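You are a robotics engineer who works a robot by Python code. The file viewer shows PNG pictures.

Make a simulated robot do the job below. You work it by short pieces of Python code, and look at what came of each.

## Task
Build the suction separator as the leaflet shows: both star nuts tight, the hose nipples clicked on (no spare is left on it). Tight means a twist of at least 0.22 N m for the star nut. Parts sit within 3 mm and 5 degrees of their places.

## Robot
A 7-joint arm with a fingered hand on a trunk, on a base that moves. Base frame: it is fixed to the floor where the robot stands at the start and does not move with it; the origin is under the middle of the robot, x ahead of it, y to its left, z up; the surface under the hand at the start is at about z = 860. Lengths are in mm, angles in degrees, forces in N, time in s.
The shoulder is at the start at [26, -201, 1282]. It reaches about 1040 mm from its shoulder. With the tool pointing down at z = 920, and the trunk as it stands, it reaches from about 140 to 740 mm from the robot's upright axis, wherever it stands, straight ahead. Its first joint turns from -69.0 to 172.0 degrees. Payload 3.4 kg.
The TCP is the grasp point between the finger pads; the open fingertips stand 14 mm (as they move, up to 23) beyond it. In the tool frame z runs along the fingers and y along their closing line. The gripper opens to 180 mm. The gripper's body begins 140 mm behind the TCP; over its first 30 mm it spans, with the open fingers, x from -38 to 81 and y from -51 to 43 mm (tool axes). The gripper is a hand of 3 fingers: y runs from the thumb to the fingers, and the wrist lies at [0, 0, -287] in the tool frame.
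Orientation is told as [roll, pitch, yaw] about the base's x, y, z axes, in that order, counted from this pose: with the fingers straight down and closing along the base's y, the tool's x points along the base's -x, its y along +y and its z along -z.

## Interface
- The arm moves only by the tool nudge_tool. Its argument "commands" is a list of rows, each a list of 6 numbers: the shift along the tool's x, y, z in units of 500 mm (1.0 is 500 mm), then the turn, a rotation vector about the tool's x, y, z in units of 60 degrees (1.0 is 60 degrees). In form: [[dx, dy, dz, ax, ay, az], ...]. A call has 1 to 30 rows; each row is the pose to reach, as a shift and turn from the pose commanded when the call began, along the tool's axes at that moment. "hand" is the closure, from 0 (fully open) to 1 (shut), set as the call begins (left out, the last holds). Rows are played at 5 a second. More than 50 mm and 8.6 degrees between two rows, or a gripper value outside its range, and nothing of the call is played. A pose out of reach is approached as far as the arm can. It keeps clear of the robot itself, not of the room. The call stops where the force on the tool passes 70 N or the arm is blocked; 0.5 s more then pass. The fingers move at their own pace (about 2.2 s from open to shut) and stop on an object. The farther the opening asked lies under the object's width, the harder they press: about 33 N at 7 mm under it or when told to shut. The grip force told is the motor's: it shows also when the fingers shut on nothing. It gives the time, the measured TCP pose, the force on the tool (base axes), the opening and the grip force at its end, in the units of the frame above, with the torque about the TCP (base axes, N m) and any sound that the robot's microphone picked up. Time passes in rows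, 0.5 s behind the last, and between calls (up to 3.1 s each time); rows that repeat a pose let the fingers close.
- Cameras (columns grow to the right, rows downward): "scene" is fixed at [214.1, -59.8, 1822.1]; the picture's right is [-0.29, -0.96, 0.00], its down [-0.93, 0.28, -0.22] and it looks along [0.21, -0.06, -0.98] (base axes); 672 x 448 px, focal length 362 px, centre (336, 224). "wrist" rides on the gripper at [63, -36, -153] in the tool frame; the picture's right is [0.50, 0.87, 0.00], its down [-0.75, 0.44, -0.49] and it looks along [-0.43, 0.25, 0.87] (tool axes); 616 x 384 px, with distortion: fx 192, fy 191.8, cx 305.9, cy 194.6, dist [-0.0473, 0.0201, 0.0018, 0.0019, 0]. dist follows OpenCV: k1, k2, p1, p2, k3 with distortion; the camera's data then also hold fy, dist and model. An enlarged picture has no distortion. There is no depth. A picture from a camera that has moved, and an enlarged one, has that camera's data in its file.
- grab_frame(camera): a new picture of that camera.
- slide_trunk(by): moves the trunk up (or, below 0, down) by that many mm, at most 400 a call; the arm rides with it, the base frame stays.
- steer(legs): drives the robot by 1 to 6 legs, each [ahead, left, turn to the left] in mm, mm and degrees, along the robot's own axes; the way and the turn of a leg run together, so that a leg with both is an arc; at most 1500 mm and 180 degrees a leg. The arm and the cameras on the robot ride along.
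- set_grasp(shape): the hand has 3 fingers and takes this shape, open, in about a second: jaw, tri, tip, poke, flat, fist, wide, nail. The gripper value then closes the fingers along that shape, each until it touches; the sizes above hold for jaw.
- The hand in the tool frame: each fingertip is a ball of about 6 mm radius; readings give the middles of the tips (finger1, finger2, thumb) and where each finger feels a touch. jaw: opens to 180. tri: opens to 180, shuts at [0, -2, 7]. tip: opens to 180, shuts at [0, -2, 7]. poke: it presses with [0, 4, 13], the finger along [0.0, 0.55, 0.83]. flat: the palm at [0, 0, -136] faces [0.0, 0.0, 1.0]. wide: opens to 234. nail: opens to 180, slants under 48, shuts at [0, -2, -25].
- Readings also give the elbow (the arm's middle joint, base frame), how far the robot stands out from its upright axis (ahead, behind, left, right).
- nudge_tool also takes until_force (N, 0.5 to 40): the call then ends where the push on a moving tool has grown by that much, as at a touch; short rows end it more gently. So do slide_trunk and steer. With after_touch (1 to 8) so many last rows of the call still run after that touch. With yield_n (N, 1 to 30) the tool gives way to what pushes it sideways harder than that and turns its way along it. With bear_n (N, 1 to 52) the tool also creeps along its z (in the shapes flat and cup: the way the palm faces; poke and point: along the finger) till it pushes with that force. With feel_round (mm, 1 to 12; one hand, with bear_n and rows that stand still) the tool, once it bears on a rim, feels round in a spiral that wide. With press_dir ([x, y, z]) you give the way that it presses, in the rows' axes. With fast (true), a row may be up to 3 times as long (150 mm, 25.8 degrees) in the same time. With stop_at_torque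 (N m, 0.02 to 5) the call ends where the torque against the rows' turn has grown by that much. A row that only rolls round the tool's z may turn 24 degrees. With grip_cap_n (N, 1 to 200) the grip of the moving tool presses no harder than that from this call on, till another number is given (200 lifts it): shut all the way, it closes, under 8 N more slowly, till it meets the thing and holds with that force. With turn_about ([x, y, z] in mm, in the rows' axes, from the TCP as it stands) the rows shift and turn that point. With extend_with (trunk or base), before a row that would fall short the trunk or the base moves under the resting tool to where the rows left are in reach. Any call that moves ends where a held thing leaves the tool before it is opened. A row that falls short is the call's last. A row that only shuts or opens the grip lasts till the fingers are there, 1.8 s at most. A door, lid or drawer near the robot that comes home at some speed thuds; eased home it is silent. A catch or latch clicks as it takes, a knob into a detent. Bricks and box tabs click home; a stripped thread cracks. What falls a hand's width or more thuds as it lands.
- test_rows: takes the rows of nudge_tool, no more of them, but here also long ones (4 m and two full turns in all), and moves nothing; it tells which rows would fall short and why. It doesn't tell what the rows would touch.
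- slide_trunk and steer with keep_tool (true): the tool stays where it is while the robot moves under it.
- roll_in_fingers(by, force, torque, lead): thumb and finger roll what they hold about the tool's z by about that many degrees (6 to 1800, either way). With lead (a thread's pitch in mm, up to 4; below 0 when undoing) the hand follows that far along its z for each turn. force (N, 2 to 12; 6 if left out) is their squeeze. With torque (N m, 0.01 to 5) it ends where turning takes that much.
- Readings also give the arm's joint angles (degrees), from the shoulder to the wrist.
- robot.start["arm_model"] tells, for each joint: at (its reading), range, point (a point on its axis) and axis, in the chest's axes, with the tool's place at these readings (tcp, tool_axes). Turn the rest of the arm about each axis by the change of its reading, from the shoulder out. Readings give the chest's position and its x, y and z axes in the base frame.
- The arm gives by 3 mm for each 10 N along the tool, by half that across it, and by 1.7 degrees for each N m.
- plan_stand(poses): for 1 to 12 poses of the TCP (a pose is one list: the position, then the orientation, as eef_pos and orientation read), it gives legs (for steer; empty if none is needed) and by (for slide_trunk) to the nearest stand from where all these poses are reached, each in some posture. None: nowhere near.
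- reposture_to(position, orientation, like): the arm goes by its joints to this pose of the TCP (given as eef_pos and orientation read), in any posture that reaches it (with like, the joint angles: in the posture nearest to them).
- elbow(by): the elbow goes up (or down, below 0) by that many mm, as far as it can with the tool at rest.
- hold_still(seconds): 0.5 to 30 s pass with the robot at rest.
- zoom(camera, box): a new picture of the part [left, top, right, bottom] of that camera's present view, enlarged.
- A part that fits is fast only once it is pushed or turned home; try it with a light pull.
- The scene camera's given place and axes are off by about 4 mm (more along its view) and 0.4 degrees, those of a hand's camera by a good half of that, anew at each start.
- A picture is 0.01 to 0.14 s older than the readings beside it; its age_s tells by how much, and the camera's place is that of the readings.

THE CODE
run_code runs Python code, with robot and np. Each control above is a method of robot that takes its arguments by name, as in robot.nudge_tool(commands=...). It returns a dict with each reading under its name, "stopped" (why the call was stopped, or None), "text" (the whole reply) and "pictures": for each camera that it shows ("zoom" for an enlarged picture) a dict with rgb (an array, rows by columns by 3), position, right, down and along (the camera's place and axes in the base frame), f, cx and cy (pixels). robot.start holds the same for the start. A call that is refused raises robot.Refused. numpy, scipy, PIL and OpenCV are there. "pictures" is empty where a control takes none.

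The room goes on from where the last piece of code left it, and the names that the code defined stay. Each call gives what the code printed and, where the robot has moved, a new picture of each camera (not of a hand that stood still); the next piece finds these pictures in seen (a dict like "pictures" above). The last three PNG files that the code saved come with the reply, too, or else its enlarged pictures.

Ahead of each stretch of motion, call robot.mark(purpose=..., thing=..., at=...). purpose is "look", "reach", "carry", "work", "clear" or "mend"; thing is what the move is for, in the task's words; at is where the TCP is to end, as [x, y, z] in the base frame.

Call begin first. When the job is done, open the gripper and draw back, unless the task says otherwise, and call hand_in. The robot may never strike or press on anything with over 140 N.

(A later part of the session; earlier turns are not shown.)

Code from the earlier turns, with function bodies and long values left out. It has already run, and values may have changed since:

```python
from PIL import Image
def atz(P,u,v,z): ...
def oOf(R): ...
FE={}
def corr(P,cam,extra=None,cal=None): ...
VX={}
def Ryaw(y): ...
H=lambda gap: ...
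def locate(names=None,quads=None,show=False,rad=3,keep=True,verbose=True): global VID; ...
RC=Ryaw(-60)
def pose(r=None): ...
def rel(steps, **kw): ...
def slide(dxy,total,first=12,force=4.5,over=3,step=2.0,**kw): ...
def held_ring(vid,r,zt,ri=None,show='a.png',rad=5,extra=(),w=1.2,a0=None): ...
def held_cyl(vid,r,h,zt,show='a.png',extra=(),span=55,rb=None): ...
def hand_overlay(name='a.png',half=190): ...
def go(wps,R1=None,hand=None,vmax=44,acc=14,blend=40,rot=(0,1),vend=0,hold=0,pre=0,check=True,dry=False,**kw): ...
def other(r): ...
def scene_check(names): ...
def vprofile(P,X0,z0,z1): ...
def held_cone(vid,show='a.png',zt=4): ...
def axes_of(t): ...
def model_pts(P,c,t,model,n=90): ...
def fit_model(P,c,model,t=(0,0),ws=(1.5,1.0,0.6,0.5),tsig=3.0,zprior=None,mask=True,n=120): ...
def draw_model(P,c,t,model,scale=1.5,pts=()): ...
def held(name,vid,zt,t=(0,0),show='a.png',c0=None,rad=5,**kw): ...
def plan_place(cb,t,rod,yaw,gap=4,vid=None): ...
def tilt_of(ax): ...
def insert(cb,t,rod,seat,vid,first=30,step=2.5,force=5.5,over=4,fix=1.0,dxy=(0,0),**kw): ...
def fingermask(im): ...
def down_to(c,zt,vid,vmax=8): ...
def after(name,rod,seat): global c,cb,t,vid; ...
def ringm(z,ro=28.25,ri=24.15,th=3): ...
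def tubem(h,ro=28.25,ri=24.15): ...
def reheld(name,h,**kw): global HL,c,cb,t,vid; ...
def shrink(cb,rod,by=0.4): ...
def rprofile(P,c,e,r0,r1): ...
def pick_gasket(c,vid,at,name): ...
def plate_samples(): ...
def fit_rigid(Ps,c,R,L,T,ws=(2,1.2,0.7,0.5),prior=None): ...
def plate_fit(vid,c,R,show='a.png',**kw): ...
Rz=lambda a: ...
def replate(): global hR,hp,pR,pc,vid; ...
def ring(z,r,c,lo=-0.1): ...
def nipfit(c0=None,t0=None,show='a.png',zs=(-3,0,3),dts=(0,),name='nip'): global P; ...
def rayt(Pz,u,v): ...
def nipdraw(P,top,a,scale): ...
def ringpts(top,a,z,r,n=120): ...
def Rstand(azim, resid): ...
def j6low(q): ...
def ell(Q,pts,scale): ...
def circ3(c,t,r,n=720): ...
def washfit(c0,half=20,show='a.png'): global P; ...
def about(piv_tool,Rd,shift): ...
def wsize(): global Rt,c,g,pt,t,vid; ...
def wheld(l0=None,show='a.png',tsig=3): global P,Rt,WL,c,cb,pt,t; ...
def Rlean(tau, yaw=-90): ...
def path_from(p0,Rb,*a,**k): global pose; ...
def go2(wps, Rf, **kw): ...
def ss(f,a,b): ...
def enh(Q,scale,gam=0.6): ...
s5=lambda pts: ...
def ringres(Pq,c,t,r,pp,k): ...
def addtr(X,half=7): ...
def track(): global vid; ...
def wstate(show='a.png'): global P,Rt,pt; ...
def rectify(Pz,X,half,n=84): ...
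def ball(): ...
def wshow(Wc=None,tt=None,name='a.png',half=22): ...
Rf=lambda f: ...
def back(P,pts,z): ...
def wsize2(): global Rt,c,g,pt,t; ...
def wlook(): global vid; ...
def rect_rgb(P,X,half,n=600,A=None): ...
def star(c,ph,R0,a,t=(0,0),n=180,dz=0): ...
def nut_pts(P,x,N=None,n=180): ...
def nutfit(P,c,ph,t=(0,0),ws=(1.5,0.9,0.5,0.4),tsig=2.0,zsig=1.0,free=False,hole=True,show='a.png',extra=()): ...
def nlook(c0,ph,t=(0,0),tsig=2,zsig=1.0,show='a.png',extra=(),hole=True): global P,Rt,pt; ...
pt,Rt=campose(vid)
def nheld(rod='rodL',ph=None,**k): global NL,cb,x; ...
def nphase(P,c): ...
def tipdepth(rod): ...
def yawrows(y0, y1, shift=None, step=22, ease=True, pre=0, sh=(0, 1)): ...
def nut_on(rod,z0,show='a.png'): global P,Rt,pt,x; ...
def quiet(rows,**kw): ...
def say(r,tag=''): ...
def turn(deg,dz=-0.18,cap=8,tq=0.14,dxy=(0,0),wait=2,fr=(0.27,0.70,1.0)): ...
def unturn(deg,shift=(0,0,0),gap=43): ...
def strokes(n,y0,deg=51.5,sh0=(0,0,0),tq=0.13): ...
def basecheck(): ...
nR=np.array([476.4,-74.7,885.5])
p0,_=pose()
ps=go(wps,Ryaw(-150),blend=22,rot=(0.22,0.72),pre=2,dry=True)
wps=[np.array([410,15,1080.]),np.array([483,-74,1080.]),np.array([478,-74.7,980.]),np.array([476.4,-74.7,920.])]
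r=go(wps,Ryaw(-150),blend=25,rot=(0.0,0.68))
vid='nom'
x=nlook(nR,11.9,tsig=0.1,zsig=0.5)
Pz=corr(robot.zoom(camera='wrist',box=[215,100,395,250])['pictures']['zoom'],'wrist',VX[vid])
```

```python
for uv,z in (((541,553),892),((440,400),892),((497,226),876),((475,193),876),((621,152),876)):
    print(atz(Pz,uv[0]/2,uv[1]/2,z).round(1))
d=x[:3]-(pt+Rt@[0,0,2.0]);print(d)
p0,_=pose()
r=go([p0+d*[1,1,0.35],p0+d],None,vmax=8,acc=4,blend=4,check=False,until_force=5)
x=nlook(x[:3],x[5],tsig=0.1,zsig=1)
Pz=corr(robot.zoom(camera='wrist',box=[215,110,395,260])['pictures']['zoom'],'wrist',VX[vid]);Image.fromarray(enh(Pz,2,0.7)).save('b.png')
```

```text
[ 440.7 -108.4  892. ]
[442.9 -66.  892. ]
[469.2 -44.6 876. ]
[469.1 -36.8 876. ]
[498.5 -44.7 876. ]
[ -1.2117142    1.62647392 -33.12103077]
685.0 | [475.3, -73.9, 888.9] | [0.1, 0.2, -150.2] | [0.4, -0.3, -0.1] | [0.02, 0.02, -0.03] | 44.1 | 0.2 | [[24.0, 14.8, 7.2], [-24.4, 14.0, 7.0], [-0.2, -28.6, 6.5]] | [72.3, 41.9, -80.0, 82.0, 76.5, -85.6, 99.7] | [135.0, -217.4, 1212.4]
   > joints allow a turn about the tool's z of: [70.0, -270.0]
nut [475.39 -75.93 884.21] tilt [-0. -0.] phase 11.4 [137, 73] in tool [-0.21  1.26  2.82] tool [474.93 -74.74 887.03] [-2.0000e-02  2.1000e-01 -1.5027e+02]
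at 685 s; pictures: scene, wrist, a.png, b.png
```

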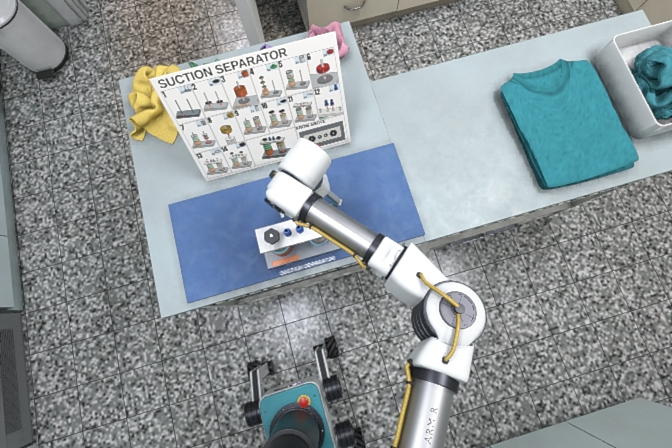

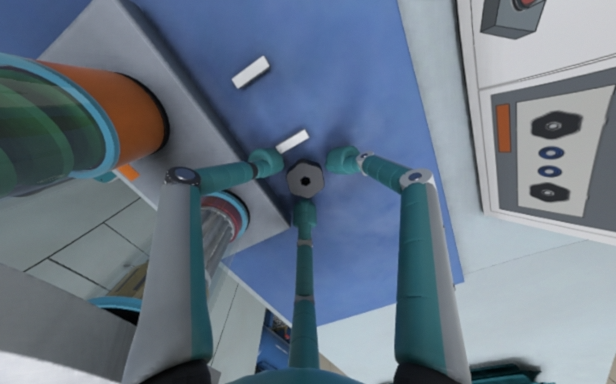

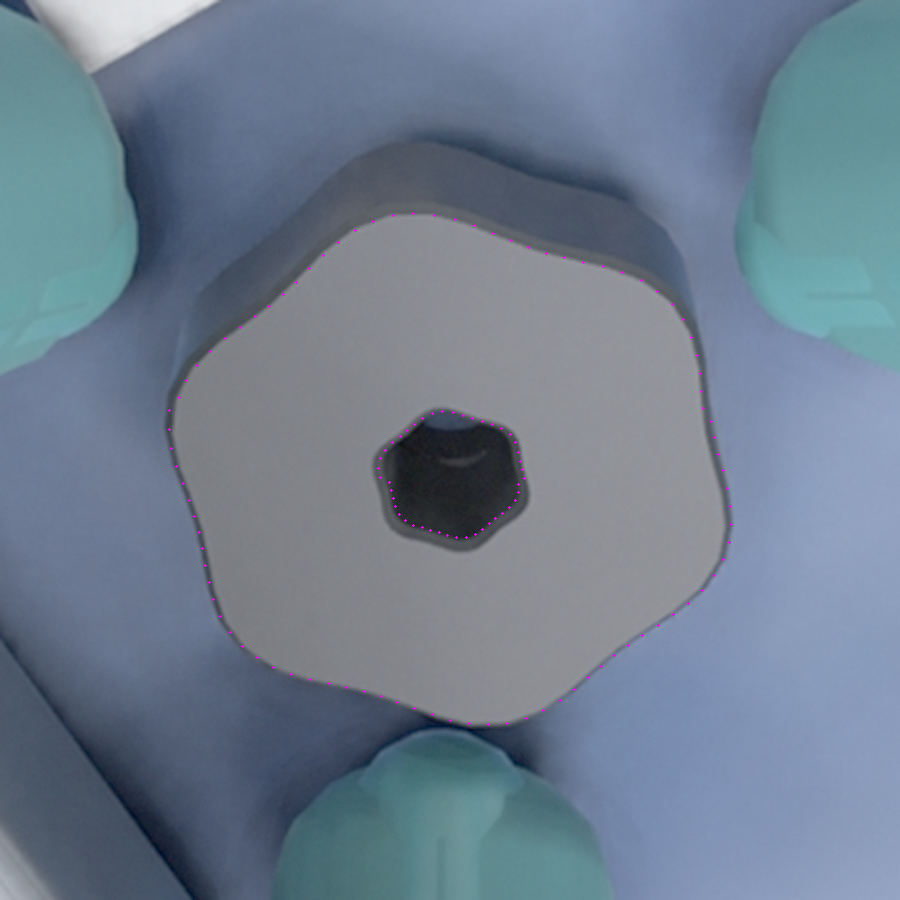

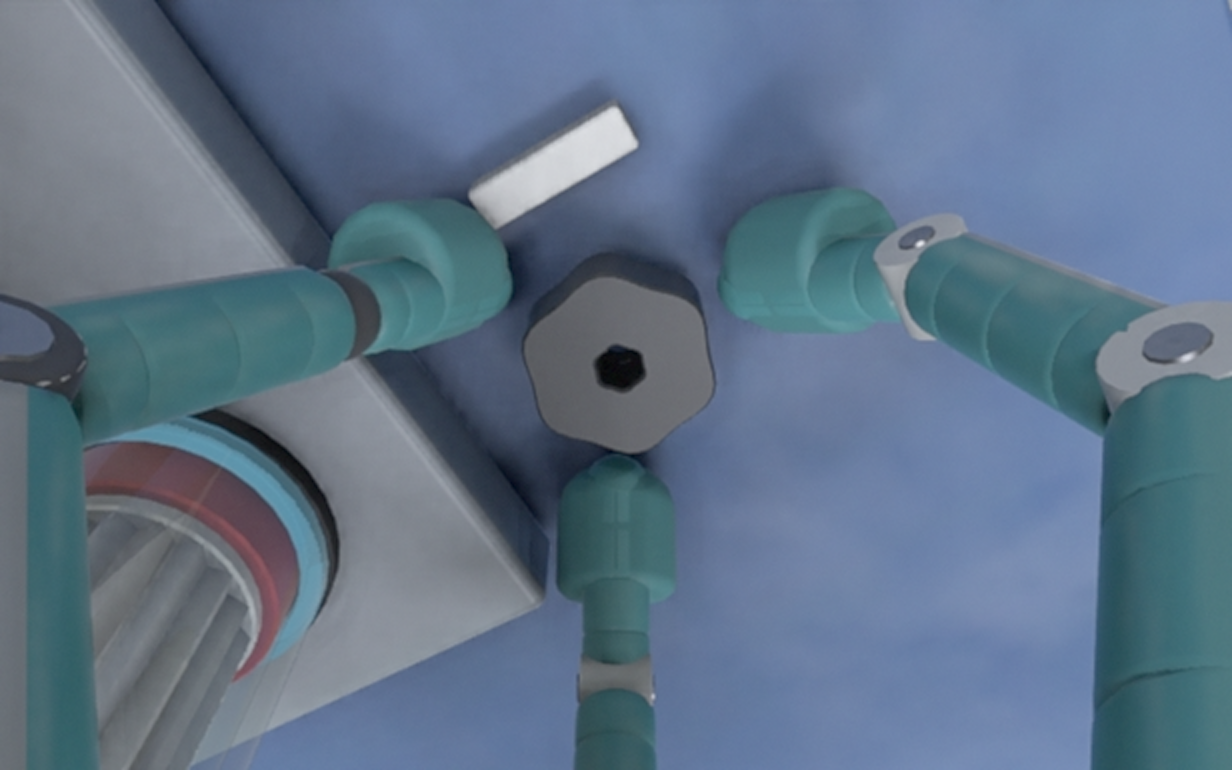

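```python
d=(x[:3]-(pt+Rt@[0,0,1.6]))*[0.8,0.8,1]
r=rel([d,d,d],hand=1.0,grip_cap_n=8)
x=nlook(x[:3],x[5],tsig=2,zsig=1)
```

```text
686.2 | [475.1, -74.7, 886.6] | [0.1, 0.2, -150.2] | [-0.5, 0.0, -0.7] | [0.01, -0.01, -0.02] | 33.4 | 6.9 | [[18.2, 11.5, 7.5], [-18.9, 10.0, 6.8], [-0.3, -22.4, 5.7]] | [72.2, 41.9, -80.0, 81.8, 76.4, -85.4, 99.5] | [136.7, -217.2, 1215.8]
   > mean force: [0.04, -0.32, 0.0]
   > touch: [[16.4, 8.8, 7.3], [-14.6, 7.8, 7.2], [1.3, -18.0, 7.5]]
   > joints allow a turn about the tool's z of: [70.0, -270.0]
nut [476.29 -74.91 884.85] tilt [-1.2 -0.2] phase 10.4 [119, 63] in tool [-0.08  0.87  1.72] tool [475.92 -74.12 886.57] [ 7.0000e-02  3.2000e-01 -1.5024e+02]
at 686 s; pictures: scene, wrist, a.png
```

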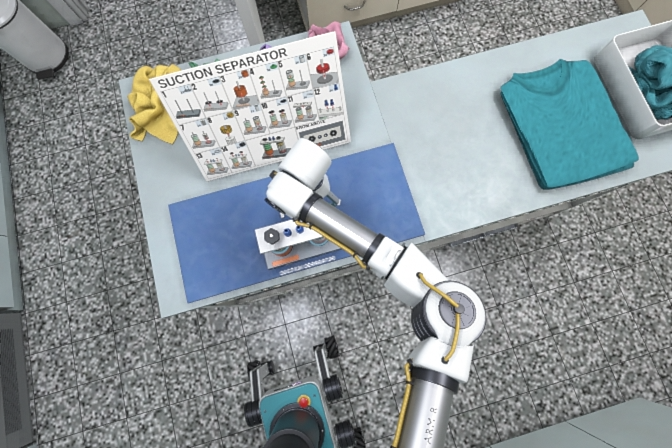

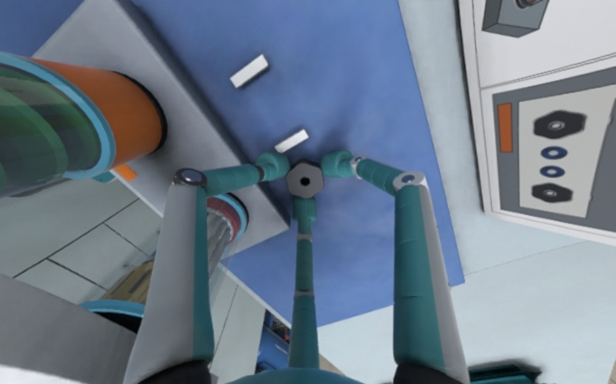

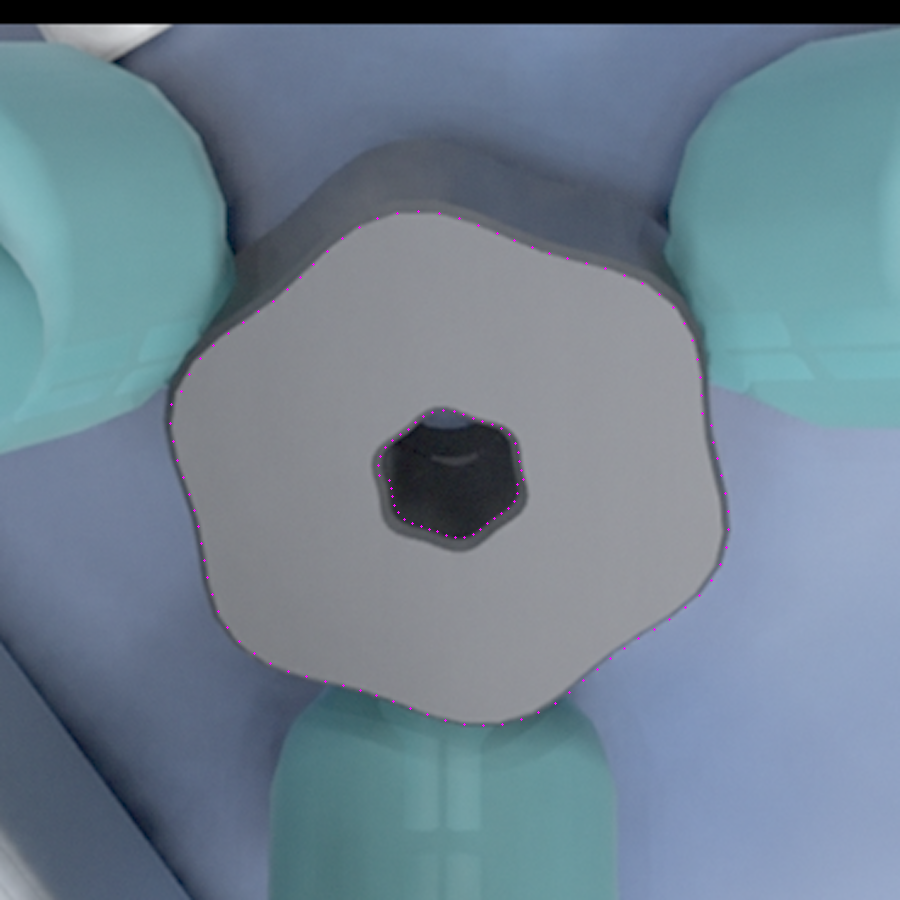

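```python
NL=Rt.T@(x[:3]-pt);NAX=Rt.T@np.array([0,0,1.]);ph0=x[5]-oOf(Rt)[2]
robot.mark(purpose='carry',thing='star nut',at=[390,-60,1052])
p0,_=pose();R1=Ryaw(-94);tgt=FE['rodR'][0]+[0,0,5]-R1@(NL+[0,0,17.5]);print(tgt)
wps=[p0+[2,0,60],np.array([476,-73,1072.]),np.array([410,-62,1070.]),tgt]
ps=go(wps,R1,vmax=40,acc=11,blend=28,rot=(0.42,0.95),dry=True);print(np.round(ps,0))
r=go(wps,R1,vmax=40,acc=11,blend=28,rot=(0.42,0.95))
vid=locate(names=['rodL','nip1','nip2'])
nheld('rodR',ph=ph0-94)
```

```text
[ 389.37389755  -59.77126956 1062.43488645]
17 every row is in reach
fingertips at the last pose, as now bent (base frame): [[402.0, -42.0, 1055.0], [398.0, -79.0, 1056.0], [368.0, -59.0, 1057.0]]
[[ 475.  -74.  889.]
 [ 476.  -74.  897.]
 [ 476.  -74.  911.]
 [ 477.  -74.  930.]
 [ 477.  -74.  949.]
 [ 477.  -74.  969.]
 [ 477.  -74.  989.]
 [ 477.  -74. 1008.]
 [ 476.  -73. 1028.]
 [ 476.  -73. 1048.]
 [ 469.  -72. 1065.]
 [ 451.  -69. 1071.]
 [ 431.  -66. 1071.]
 [ 413.  -63. 1069.]
 [ 400.  -61. 1066.]
 [ 392.  -60. 1063.]
 [ 389.  -60. 1062.]]
690.1 | [389.8, -60.4, 1063.3] | [-0.1, 0.0, -94.2] | [0.3, -0.3, -0.2] | [-0.02, 0.0, -0.03] | 33.3 | 8.2 | [[18.2, 11.5, 7.5], [-16.7, 9.5, 7.3], [-0.3, -22.4, 5.7]] | [83.8, 52.7, -73.5, 106.4, 88.7, -102.0, 57.2] | [97.3, -270.3, 1280.7]
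   > touch: [[16.5, 8.2, 7.3], [-14.0, 7.8, 8.0], [0.9, -17.6, 6.7]]
   > joints allow a turn about the tool's z of: [110.0, -220.0]
w142 [ 0.44  0.63  1.63 -0.05  0.04 -0.02] {'rodL': 1.4, 'nip1': 0.6, 'nip2': 2.6, 'lab0': 0.4, 'lab1': 0.5, 'lab2': 0.5, 'lab3': 0.4}
nut [ 389.89  -59.23 1062.88] tilt [-1.   0.5] phase 66.9 [133, 61] in tool [0.84 0.04 0.1 ] tool [ 389.79  -60.07 1062.98] [-9.000e-02 -4.000e-02 -9.412e+01]
rod tip - nut bottom [ 0.49 -0.37 -6.67]
at 690 s; pictures: scene, wrist, a.png
```

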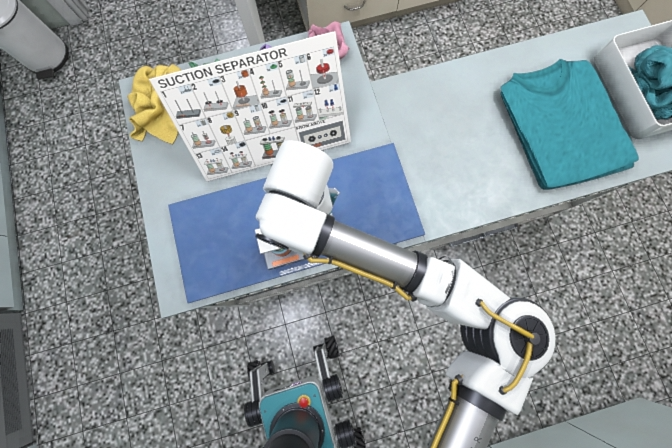

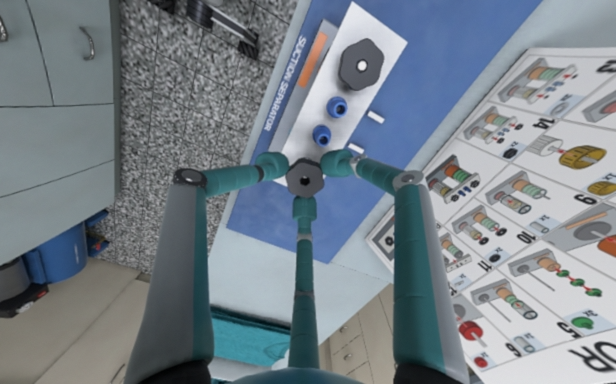

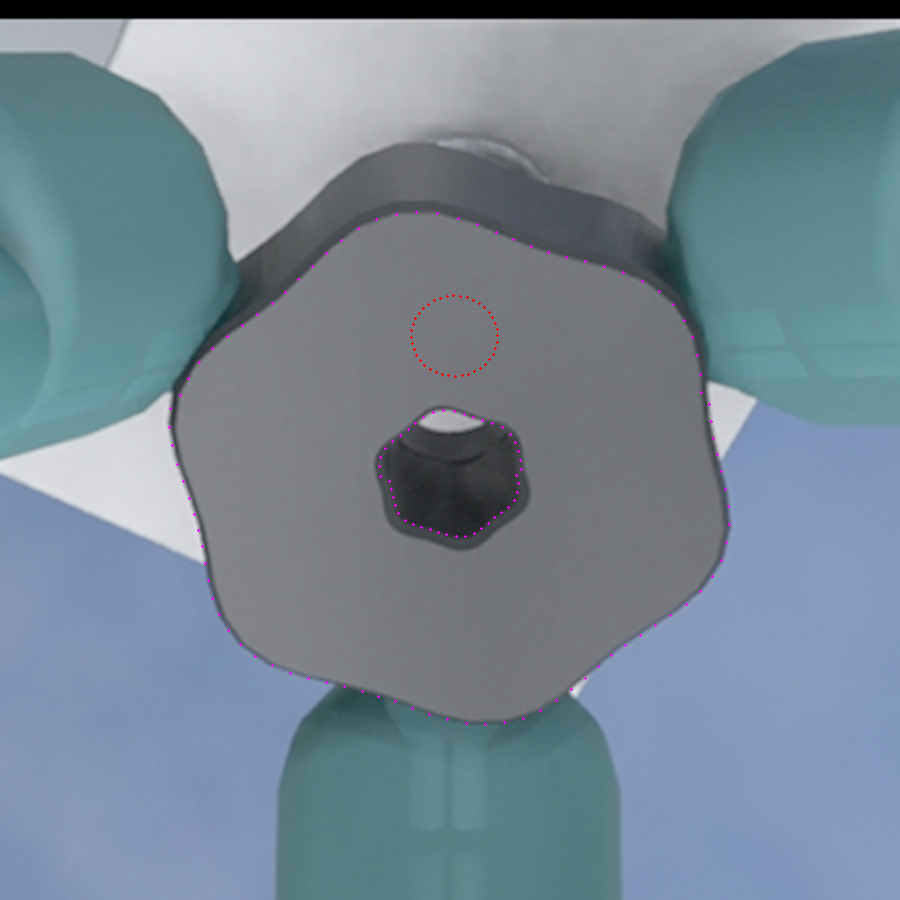

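```python
steps=[[0.35,-0.1,-1.8],[0.35,-0.1,-4]]+[[0.35,-0.1,-z] for z in (5.5,7,8.3,9.4,10)]
r=rel(steps,until_force=4.5);print(r['stopped'])
vid=locate(names=['rodL','nip1','nip2']);nheld('rodR')
```

```text
692.0 | [389.5, -60.1, 1051.9] | [-0.2, 0.0, -94.3] | [1.1, -0.5, -1.0] | [0.0, -0.04, -0.01] | 32.6 | 8.2 | [[18.7, 9.6, 5.6], [-16.1, 9.2, 5.7], [0.0, -20.9, 5.0]] | [82.8, 52.8, -73.8, 106.6, 87.9, -101.1, 57.2] | [99.5, -273.4, 1278.3]
   > touch: [[15.9, 7.0, 6.3], [-13.5, 7.9, 5.3], [1.6, -19.4, 5.8]]
   > joints allow a turn about the tool's z of: [110.0, -220.0]
None
w143 [ 0.07  0.24 -0.03 -0.01  0.02 -0.06] {'rodL': 1.5, 'nip1': 0.1, 'nip2': 1.7}
nut [ 389.79  -59.29 1052.83] tilt [-1.2 -0.1] phase 65.6 [121, 60] in tool [ 0.71 -0.37 -0.25] tool [ 390.11  -60.03 1052.59] [-7.000e-02 -7.000e-02 -9.421e+01]
rod tip - nut bottom [ 0.41 -0.25  3.37]
at 692 s; pictures: scene, wrist, a.png
```

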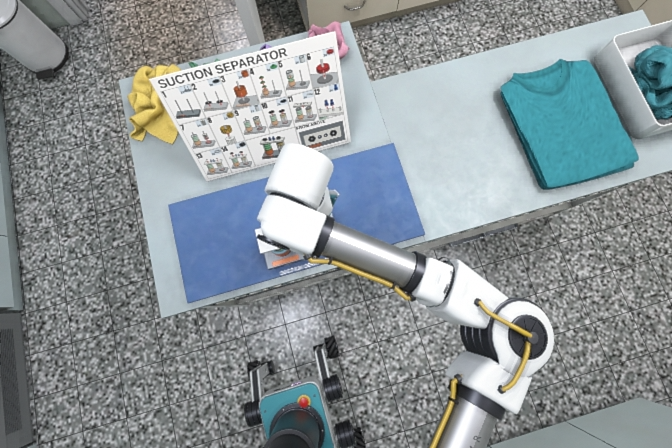

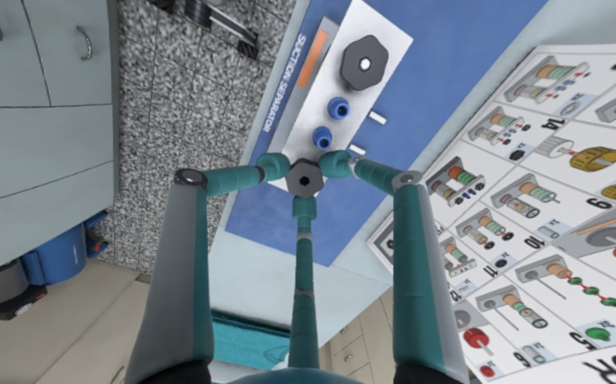

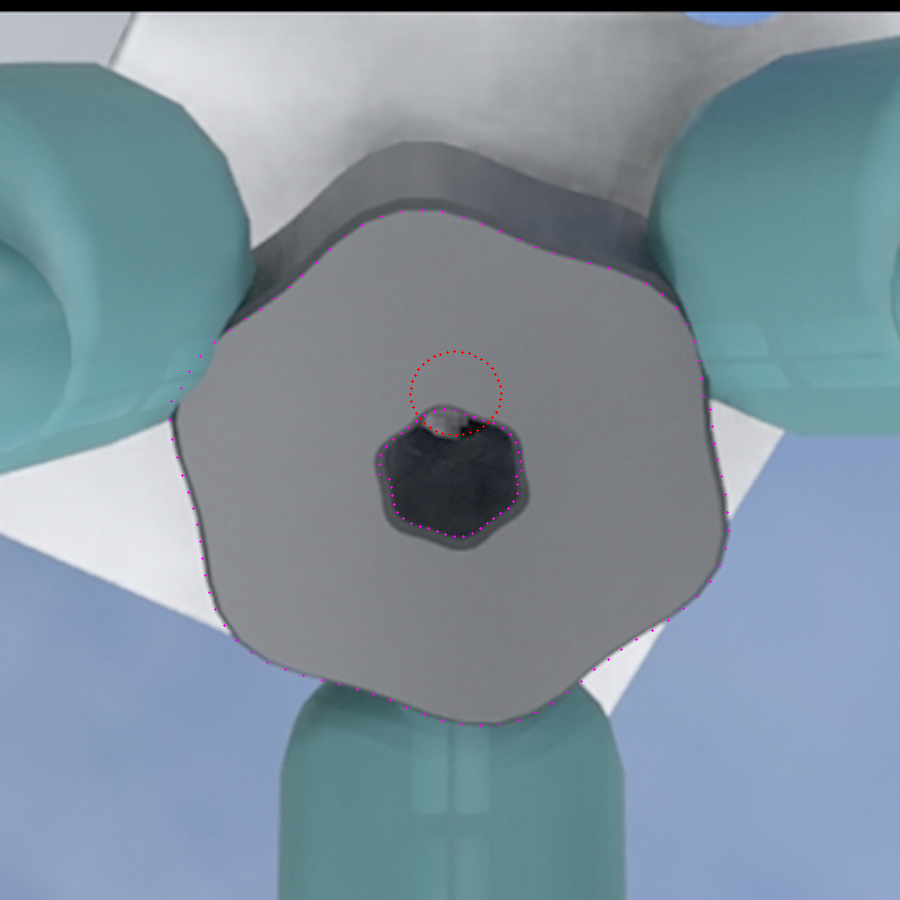

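```python
r=rel([[0.2,0,-1.2],[0.2,0,-2.2]],until_force=4.5);print(r['stopped'])
robot.mark(purpose='work',thing='star nut',at=[390,-60,1043])
dz=1042.8-pose()[0][2]
r=rel([[0,0,0],[0,0,dz*0.3],[0,0,dz*0.75],[0,0,dz]],hand=H(44));print([l for l in r['text'].split('\n') if 'sound' in l])
vid=locate(names=['rodR','rodL','nip1','nip2'])
nut_on('rodR',1041.4)
```

```text
692.8 | [391.9, -61.2, 1049.8] | [-0.2, 0.0, -94.3] | [-0.1, 0.1, -0.9] | [0.0, -0.02, 0.02] | 32.6 | 8.0 | [[18.7, 9.6, 5.6], [-16.1, 9.2, 5.7], [0.0, -20.9, 5.0]] | [82.6, 52.7, -73.9, 106.4, 87.7, -100.9, 57.1] | [96.1, -272.8, 1276.7]
   > touch: [[16.1, 7.6, 6.1], [-14.1, 6.9, 5.7], [0.9, -19.5, 6.4]]
   > joints allow a turn about the tool's z of: [110.0, -220.0]
None
694.8 | [389.9, -60.6, 1043.6] | [-0.2, 0.0, -94.3] | [-0.5, -0.4, -0.4] | [-0.03, 0.0, 0.03] | 44.0 | 0.1 | [[24.0, 13.5, 6.7], [-25.8, 13.9, 8.1], [-0.1, -29.6, 7.0]] | [82.0, 52.8, -74.1, 106.6, 87.3, -100.4, 57.1] | [95.9, -273.5, 1273.7]
   > joints allow a turn about the tool's z of: [110.0, -220.0]
[]
w144 [ 0.6   0.36  1.04 -0.04 -0.04 -0.1 ] {'rodR': 1.9, 'rodL': 0.7, 'nip1': 0.9, 'nip2': 3.0, 'lab0': 0.7, 'lab1': 0.1, 'lab2': 0.2, 'lab3': 0.1}
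nut [ 390.36  -60.07 1042.08] phase 3.5 [164, 65] in tool [-0.13  0.25  1.82] tool [ 390.12  -59.92 1043.9 ] [ -0.2  -0.  -94.2]
nut top over rod tip 3.76 side 0.02 r 2.97 0.93
at 695 s; pictures: scene, wrist, a.png
```

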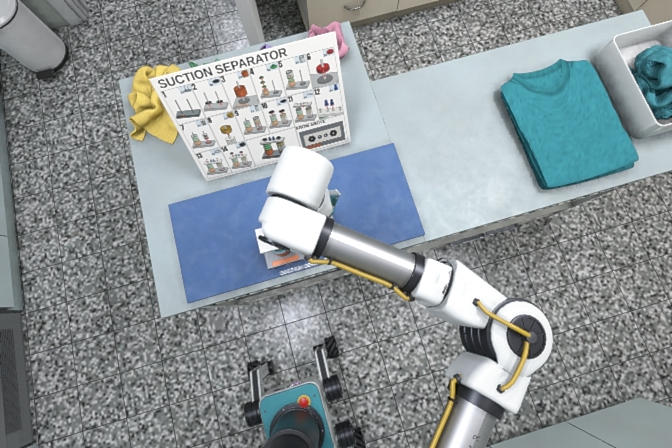

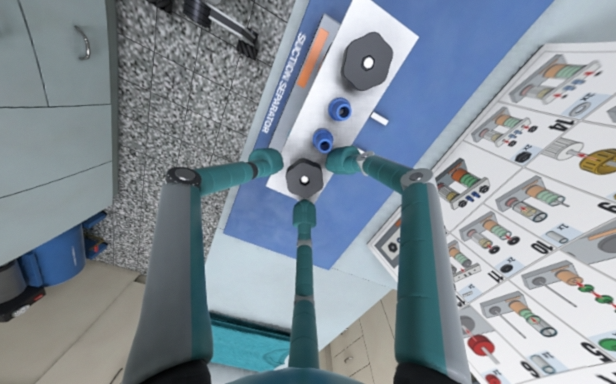

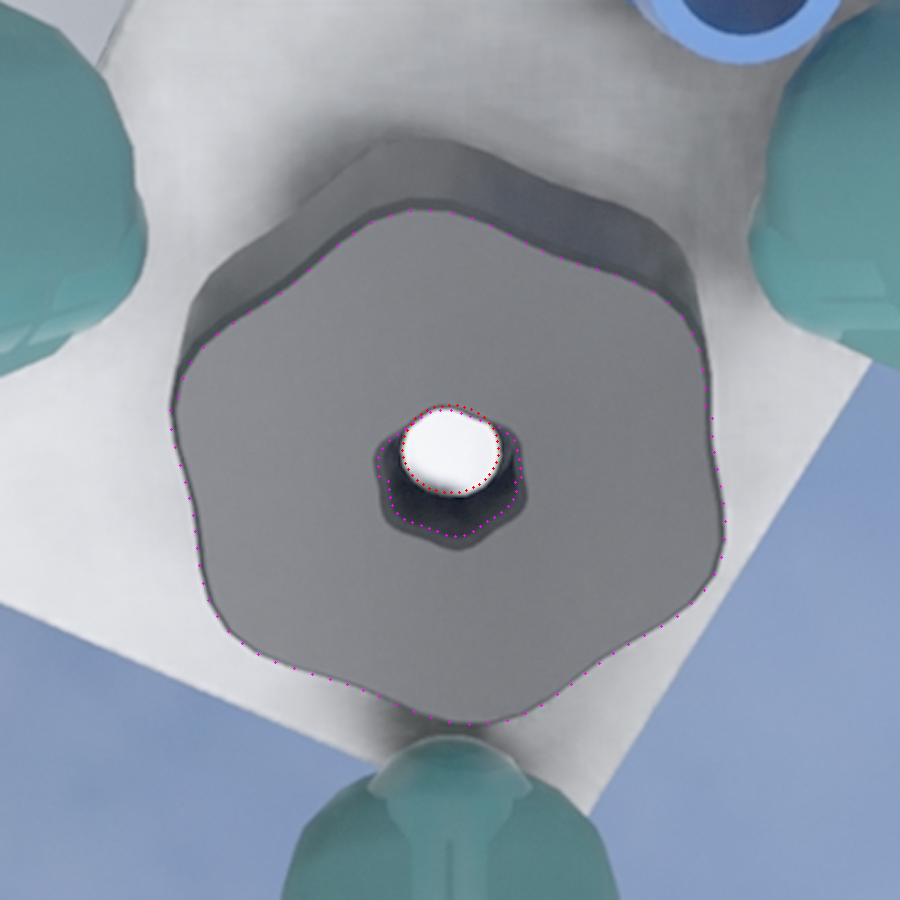

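```python
r=turn(52.5,dxy=(0.1,-0.1),tq=0.13)
if not r['stopped']:r=strokes(7,-93.5,deg=53.3)
print(r['fingertips'],r.get('touch'))
vid=locate(names=['rodR','rodL','nip1','nip2'])
nut_on('rodR',pose()[0][2]-1.5)
Pz=corr(robot.zoom(camera='wrist',box=[235,120,375,230])['pictures']['zoom'],'wrist',VX[vid]);Image.fromarray(enh(Pz,2,0.7)).save('b.png')
```

```text
turn 697.3 [390.2, -60.4, 1043.2] [0.0, -0.1, -146.7] F [-3.0, 0.8, 0.2] T [-0.01, 0.02, 0.07] gap 31.4 7.9 None []
back 700.1 [390.1, -59.7, 1044.5] [-0.1, 0.0, -93.8] F [0.1, 0.2, 0.2] T [0.01, 0.02, 0.0] gap 41.8 0.1 None []
turn 702.4 [388.9, -60.5, 1044.2] [0.1, -0.1, -146.8] F [-2.4, 1.2, 0.0] T [0.01, 0.01, 0.08] gap 31.5 7.8 None []
back 704.9 [391.2, -59.9, 1043.3] [-0.1, 0.0, -93.6] F [-0.8, -0.6, -0.5] T [0.03, 0.01, 0.01] gap 42.7 0.0 None []
turn 707.2 [390.8, -61.0, 1042.4] [-0.1, -0.2, -147.2] F [-2.9, -0.7, -0.2] T [0.01, 0.03, 0.03] gap 32.9 8.3 None []
back 709.9 [391.3, -61.1, 1042.8] [-0.2, 0.1, -93.7] F [0.4, 0.3, 0.3] T [0.01, -0.01, -0.04] gap 43.1 0.1 None []
turn 712.1 [390.4, -61.1, 1042.4] [0.2, -0.2, -146.7] F [-1.7, 1.1, 0.0] T [0.02, -0.02, 0.04] gap 32.9 7.9 None []
back 714.6 [391.2, -61.2, 1042.7] [-0.1, -0.2, -93.3] F [0.4, -0.7, 0.1] T [-0.01, -0.02, 0.0] gap 43.9 0.0 None []
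turn 717.0 [390.4, -61.2, 1042.0] [0.1, 0.1, -146.8] F [-1.5, -0.3, -0.5] T [0.0, -0.02, 0.04] gap 34.5 5.8 None []
back 719.1 [389.5, -59.6, 1043.4] [0.1, 0.1, -93.5] F [0.2, -0.5, 0.8] T [0.01, 0.01, 0.01] gap 42.1 0.0 None []
turn 721.6 [390.2, -60.2, 1042.9] [-0.4, -0.2, -147.0] F [-4.2, 1.2, 0.8] T [0.0, 0.02, 0.01] gap 30.0 7.9 None []
back 724.4 [390.5, -59.7, 1041.6] [-0.3, -0.3, -93.3] F [0.0, -0.5, 0.3] T [0.01, 0.0, 0.01] gap 42.1 0.1 None []
turn 726.8 [390.1, -59.2, 1042.9] [-0.1, -0.1, -146.5] F [-0.7, 1.0, 0.5] T [0.03, 0.0, 0.04] gap 31.1 7.1 None []
back 729.6 [390.1, -60.8, 1042.5] [-0.2, 0.0, -93.4] F [0.4, 0.4, -1.5] T [-0.04, 0.02, -0.03] gap 41.7 0.1 None []
turn 731.5 [388.6, -61.3, 1040.8] [-0.1, -0.5, -146.8] F [-2.3, 0.8, 0.4] T [0.02, 0.02, 0.04] gap 30.1 8.0 None []
[[18.7, 11.0, 7.0], [-17.1, 9.6, 7.1], [-0.4, -21.7, 7.1]] [[16.4, 8.3, 7.5], [-13.9, 8.2, 7.0], [-0.2, -17.4, 6.7]]
w145 [ 0.33  0.21  0.31  0.02 -0.01 -0.04] {'rodR': 1.2, 'rodL': 1.4, 'nip1': 1.1, 'nip2': 1.8}
nut [ 390.25  -60.13 1040.42] phase 4.8 [132, 46] in tool [0.47 0.21 1.28] tool [ 389.75  -60.21 1041.71] [  -0.2   -0.4 -146.8]
nut top over rod tip 2.46 side 0.01 r 3.02 1.0
at 732 s; pictures: scene, wrist, a.png, b.png
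```

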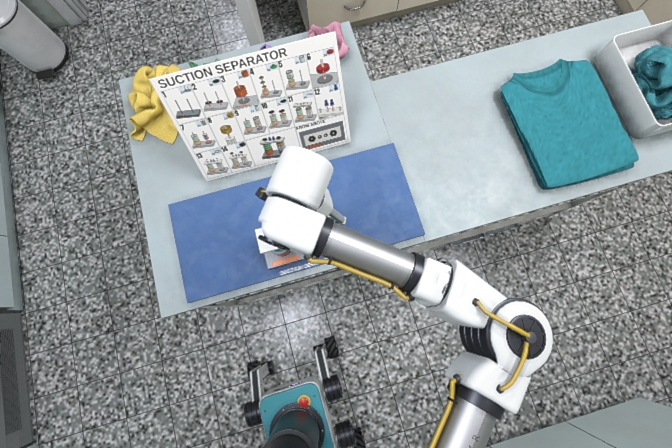

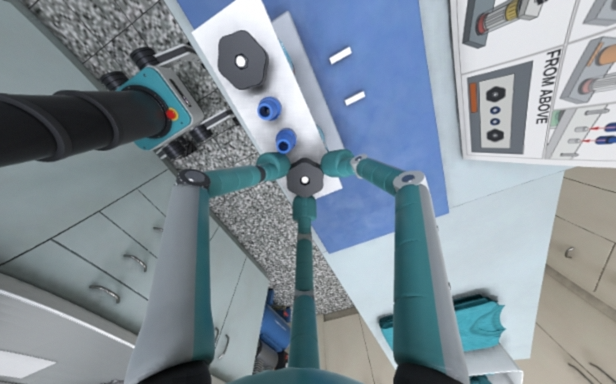

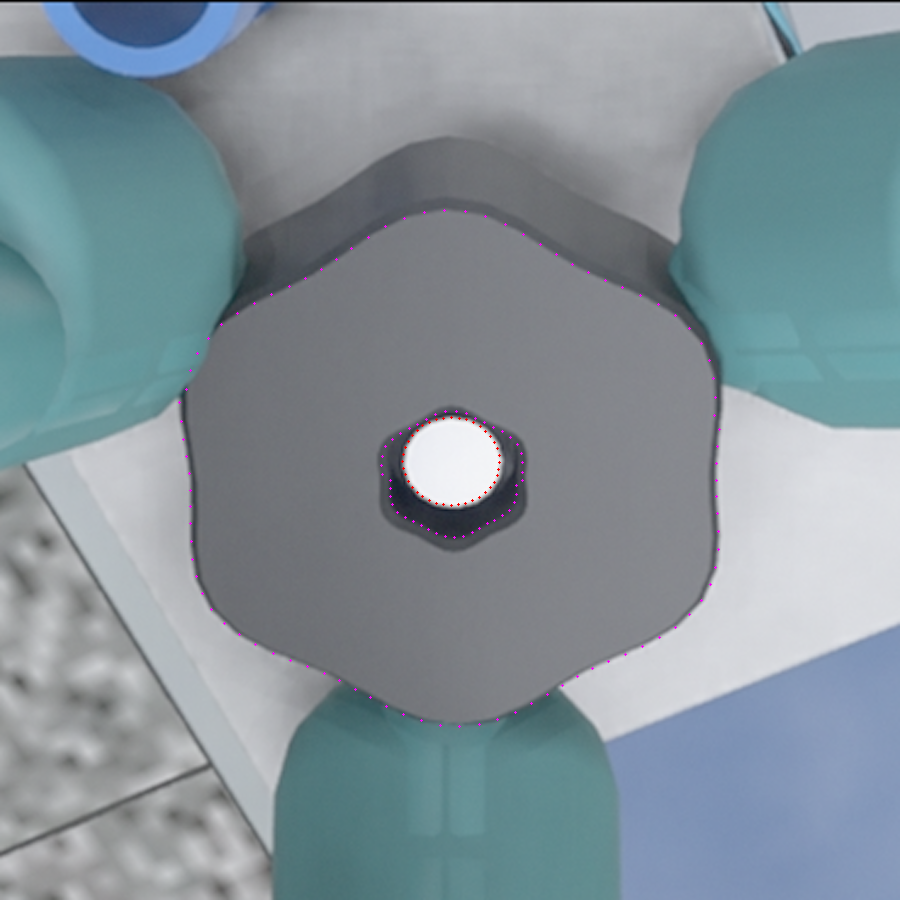

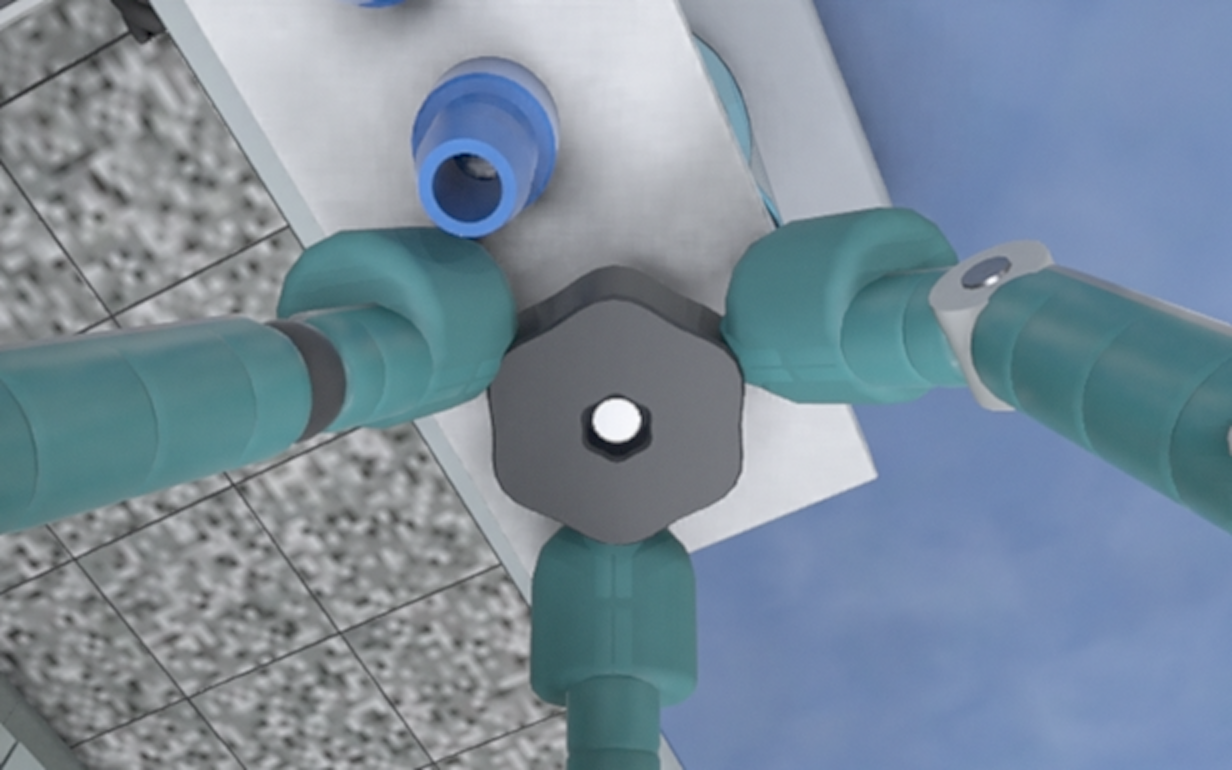

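```python
r=strokes(14,-93.5,deg=53.3,sh0=(0.1,0.1,0))
vid=locate(names=['rodR','rodL','nip1','nip2'])
nut_on('rodR',pose()[0][2]-1.4)
```

```text
back 733.8 [389.9, -60.2, 1042.4] [0.2, -0.1, -93.8] F [0.4, 0.4, -0.4] T [0.02, -0.01, 0.0] gap 42.2 0.1 None []
turn 736.1 [391.0, -60.8, 1041.6] [-0.3, -0.1, -146.6] F [0.1, -0.3, 1.1] T [-0.04, 0.05, 0.02] gap 31.0 8.1 None []
back 739.0 [391.2, -61.2, 1041.7] [-0.2, -0.2, -93.5] F [0.7, -0.7, 0.5] T [0.0, 0.0, 0.02] gap 42.7 0.0 None []
turn 741.2 [390.7, -61.3, 1041.3] [-0.1, -0.2, -146.9] F [-2.1, -1.1, 0.1] T [0.0, -0.01, 0.08] gap 31.8 8.3 None []
back 743.7 [391.2, -59.7, 1040.8] [-0.3, -0.1, -93.4] F [0.3, 0.2, 0.0] T [0.0, 0.0, 0.05] gap 42.4 0.0 None []
turn 746.0 [389.9, -60.9, 1042.4] [-0.1, -0.2, -146.8] F [-1.4, -0.3, 0.2] T [-0.02, 0.01, 0.04] gap 32.2 6.6 None []
back 748.3 [390.0, -61.1, 1042.0] [-0.3, 0.1, -93.4] F [0.1, 0.8, 0.4] T [0.0, 0.0, 0.01] gap 41.4 0.0 None []
turn 750.5 [390.1, -60.9, 1041.7] [0.0, 0.0, -146.9] F [-2.4, -0.7, 0.2] T [0.01, 0.02, 0.04] gap 31.3 7.7 None []
back 753.4 [390.6, -61.3, 1042.1] [-0.1, -0.1, -93.5] F [0.8, -0.5, 0.0] T [0.05, -0.01, -0.03] gap 43.0 0.0 None []
turn 755.7 [390.3, -61.0, 1042.0] [-0.1, -0.4, -147.0] F [-1.3, 0.3, 0.3] T [-0.02, 0.01, 0.05] gap 32.6 8.2 None []
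back 758.5 [390.7, -60.9, 1042.5] [0.0, -0.2, -93.4] F [0.0, 0.9, 0.0] T [0.02, 0.02, 0.0] gap 43.0 0.1 None []
turn 760.8 [390.1, -61.4, 1042.1] [-0.1, -0.2, -146.8] F [-1.4, 0.4, -0.1] T [-0.02, 0.0, 0.05] gap 31.6 6.0 None []
back 763.0 [390.1, -60.9, 1040.8] [-0.3, 0.0, -93.3] F [-0.4, 0.2, 0.2] T [-0.01, 0.0, -0.01] gap 44.3 0.1 None []
turn 765.1 [389.7, -60.5, 1040.4] [-0.1, -0.2, -147.0] F [-3.0, -1.8, 0.0] T [-0.05, 0.0, 0.04] gap 32.8 7.9 None []
back 767.6 [390.3, -60.4, 1040.5] [-0.3, 0.1, -93.6] F [0.5, -0.8, -0.8] T [-0.03, 0.01, 0.03] gap 42.7 0.0 None []
turn 769.8 [390.0, -60.9, 1040.8] [0.2, -0.2, -146.9] F [-2.5, -1.0, -0.2] T [0.05, 0.05, 0.02] gap 32.7 7.9 None []
back 772.5 [391.7, -60.2, 1040.8] [0.0, -0.1, -93.3] F [0.6, -0.3, 0.4] T [0.03, 0.05, -0.04] gap 43.0 0.0 None []
turn 774.9 [389.4, -61.6, 1040.2] [-0.2, -0.1, -146.9] F [-2.5, -0.5, 0.0] T [-0.03, 0.03, 0.03] gap 32.1 8.2 None []
back 777.3 [391.5, -60.4, 1039.6] [-0.2, -0.3, -93.4] F [-0.3, 0.4, -0.7] T [-0.02, 0.01, 0.0] gap 42.4 0.0 None []
turn 779.6 [390.3, -61.0, 1038.8] [0.0, -0.2, -146.6] F [-1.2, -0.3, 0.8] T [0.0, 0.03, 0.05] gap 33.2 5.6 None []
back 781.9 [390.5, -61.1, 1038.6] [-0.2, 0.0, -93.7] F [-0.8, 0.3, 0.3] T [-0.03, -0.03, -0.02] gap 43.8 0.0 None []
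turn 784.4 [389.9, -61.2, 1038.7] [-0.1, -0.1, -147.0] F [-1.9, -3.0, -0.4] T [-0.03, 0.03, 0.05] gap 32.6 8.1 None []
back 786.6 [390.5, -61.0, 1039.0] [-0.2, 0.1, -93.7] F [0.4, 0.5, 0.7] T [-0.01, -0.04, 0.0] gap 42.3 0.1 None []
turn 789.1 [390.1, -60.7, 1038.6] [-0.1, -0.1, -146.8] F [-1.8, 0.4, -0.4] T [0.04, -0.01, 0.06] gap 32.2 8.7 None []
back 791.8 [390.8, -59.5, 1039.4] [-0.2, 0.0, -93.7] F [0.6, -0.4, 0.6] T [0.05, 0.0, 0.0] gap 42.7 0.0 None []
turn 794.2 [390.2, -61.4, 1040.4] [-0.1, -0.3, -146.7] F [-2.1, -0.8, 0.8] T [0.02, 0.01, 0.06] gap 32.0 8.0 None []
back 796.5 [390.2, -61.2, 1040.9] [0.0, -0.1, -93.4] F [-0.9, -0.1, 0.4] T [-0.01, 0.02, 0.0] gap 42.0 0.1 None []
turn 798.7 [390.2, -60.9, 1040.1] [0.0, -0.2, -146.7] F [-3.1, -2.3, -0.1] T [-0.01, 0.0, 0.01] gap 32.0 7.9 None []
w146 [-0.68  0.23 -0.33  0.03 -0.05 -0.07] {'rodR': 0.7, 'rodL': 1.7, 'nip1': 0.8, 'nip2': 1.1}
nut [ 390.2   -60.03 1037.93] phase 48.9 [135, 32] in tool [-0.45  0.12  0.99] tool [ 390.51  -59.68 1038.92] [  -0.2   -0.2 -146.7]
nut top over rod tip -0.13 side 0.02 r 3.02 1.0
at 799 s; pictures: scene, wrist, a.png
```

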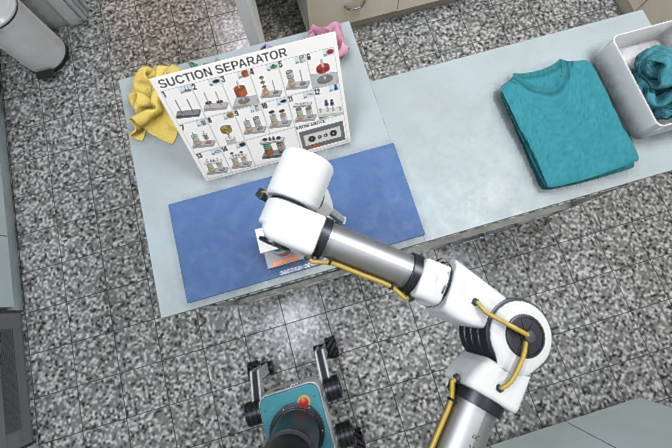

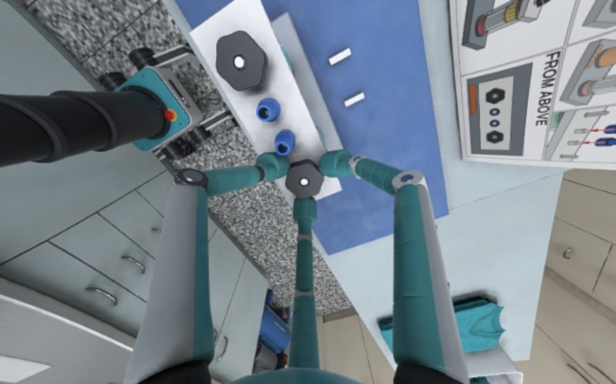

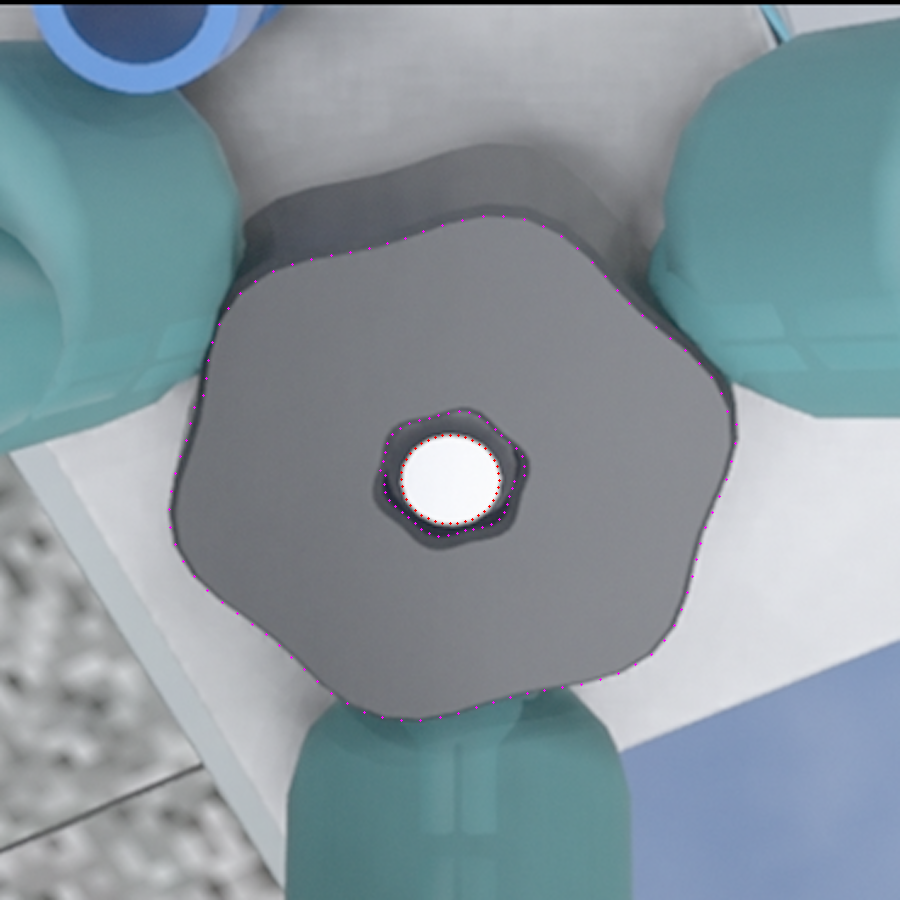

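```python
r=strokes(10,-93.5,deg=53.0,sh0=(-0.2,-0.2,0))
print(r['fingertips'])
vid=locate(names=['rodR','rodL','nip1','nip2'])
nut_on('rodR',pose()[0][2]-1.2)
```

```text
back 800.9 [389.9, -61.7, 1040.5] [-0.3, -0.2, -93.5] F [-0.2, 0.8, -0.7] T [0.02, 0.0, -0.02] gap 43.5 0.1 None []
turn 802.9 [389.3, -60.6, 1039.1] [-0.1, -0.1, -146.2] F [-1.7, 0.2, -1.0] T [0.0, 0.0, 0.05] gap 31.7 7.8 None []
back 805.2 [389.7, -60.7, 1038.9] [-0.3, 0.0, -93.4] F [0.1, 1.2, 0.0] T [-0.01, 0.05, 0.01] gap 43.1 0.0 None []
turn 807.5 [390.3, -59.6, 1038.2] [-0.2, -0.1, -146.4] F [-2.9, 1.7, -0.8] T [-0.03, -0.04, 0.02] gap 32.3 7.6 None []
back 809.8 [389.0, -59.5, 1037.4] [-0.4, -0.1, -93.6] F [0.3, -0.2, 0.7] T [0.0, 0.03, 0.03] gap 42.0 0.0 None []
turn 812.0 [389.1, -59.4, 1037.0] [-0.3, -0.1, -146.4] F [-1.3, 0.9, 0.8] T [0.02, 0.0, 0.07] gap 32.5 7.2 None []
back 814.3 [390.8, -61.0, 1039.7] [-0.2, -0.2, -93.5] F [0.9, 0.1, 0.3] T [0.0, 0.02, 0.0] gap 42.2 0.1 None []
turn 816.5 [391.8, -60.6, 1039.2] [-0.1, -0.1, -146.3] F [-1.1, 1.2, 0.5] T [0.03, 0.03, 0.05] gap 32.6 7.0 None []
back 818.8 [390.0, -60.5, 1040.3] [-0.2, 0.1, -93.6] F [0.5, -0.1, 0.4] T [-0.01, -0.02, 0.0] gap 43.2 0.1 None []
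turn 821.0 [390.5, -60.1, 1039.9] [-0.3, -0.3, -146.6] F [-1.2, 0.7, -0.2] T [-0.01, -0.04, 0.06] gap 32.6 7.5 None []
back 823.3 [389.8, -61.6, 1038.5] [-0.3, 0.0, -93.6] F [0.6, 0.2, 0.9] T [0.01, -0.01, -0.01] gap 42.0 0.0 None []
turn 825.5 [390.0, -61.6, 1037.8] [-0.3, -0.1, -146.5] F [-3.6, 0.3, -0.4] T [0.02, 0.0, 0.09] gap 32.0 8.1 None []
back 827.8 [390.1, -62.0, 1038.2] [-0.4, 0.1, -93.3] F [0.3, 0.1, -0.2] T [-0.01, 0.01, 0.0] gap 42.5 0.1 None []
turn 830.4 [390.0, -61.4, 1037.5] [-0.2, -0.3, -144.4] F [-1.0, -0.1, 0.7] T [-0.02, 0.0, 0.18] gap 31.9 8.1 stopped in row 5: the torque grew by the amount asked; the commanded pose is now the measured one []
[[19.7, 8.4, 6.9], [-18.2, 12.6, 6.9], [0.0, -22.4, 5.7]]
w147 [ 0.57 -0.16 -0.91 -0.01 -0.01  0.05] {'rodR': 1.4, 'rodL': 0.5, 'nip1': 0.5, 'nip2': 2.0}
nut [ 390.29  -60.04 1036.41] phase 59.5 [134, 45] in tool [-0.18 -0.1   1.01] tool [ 390.51  -60.02 1037.42] [  -0.3   -0.2 -144.4]
nut top over rod tip -1.38 side 0.02 r 3.01 1.0
at 830 s; pictures: scene, wrist, a.png
```

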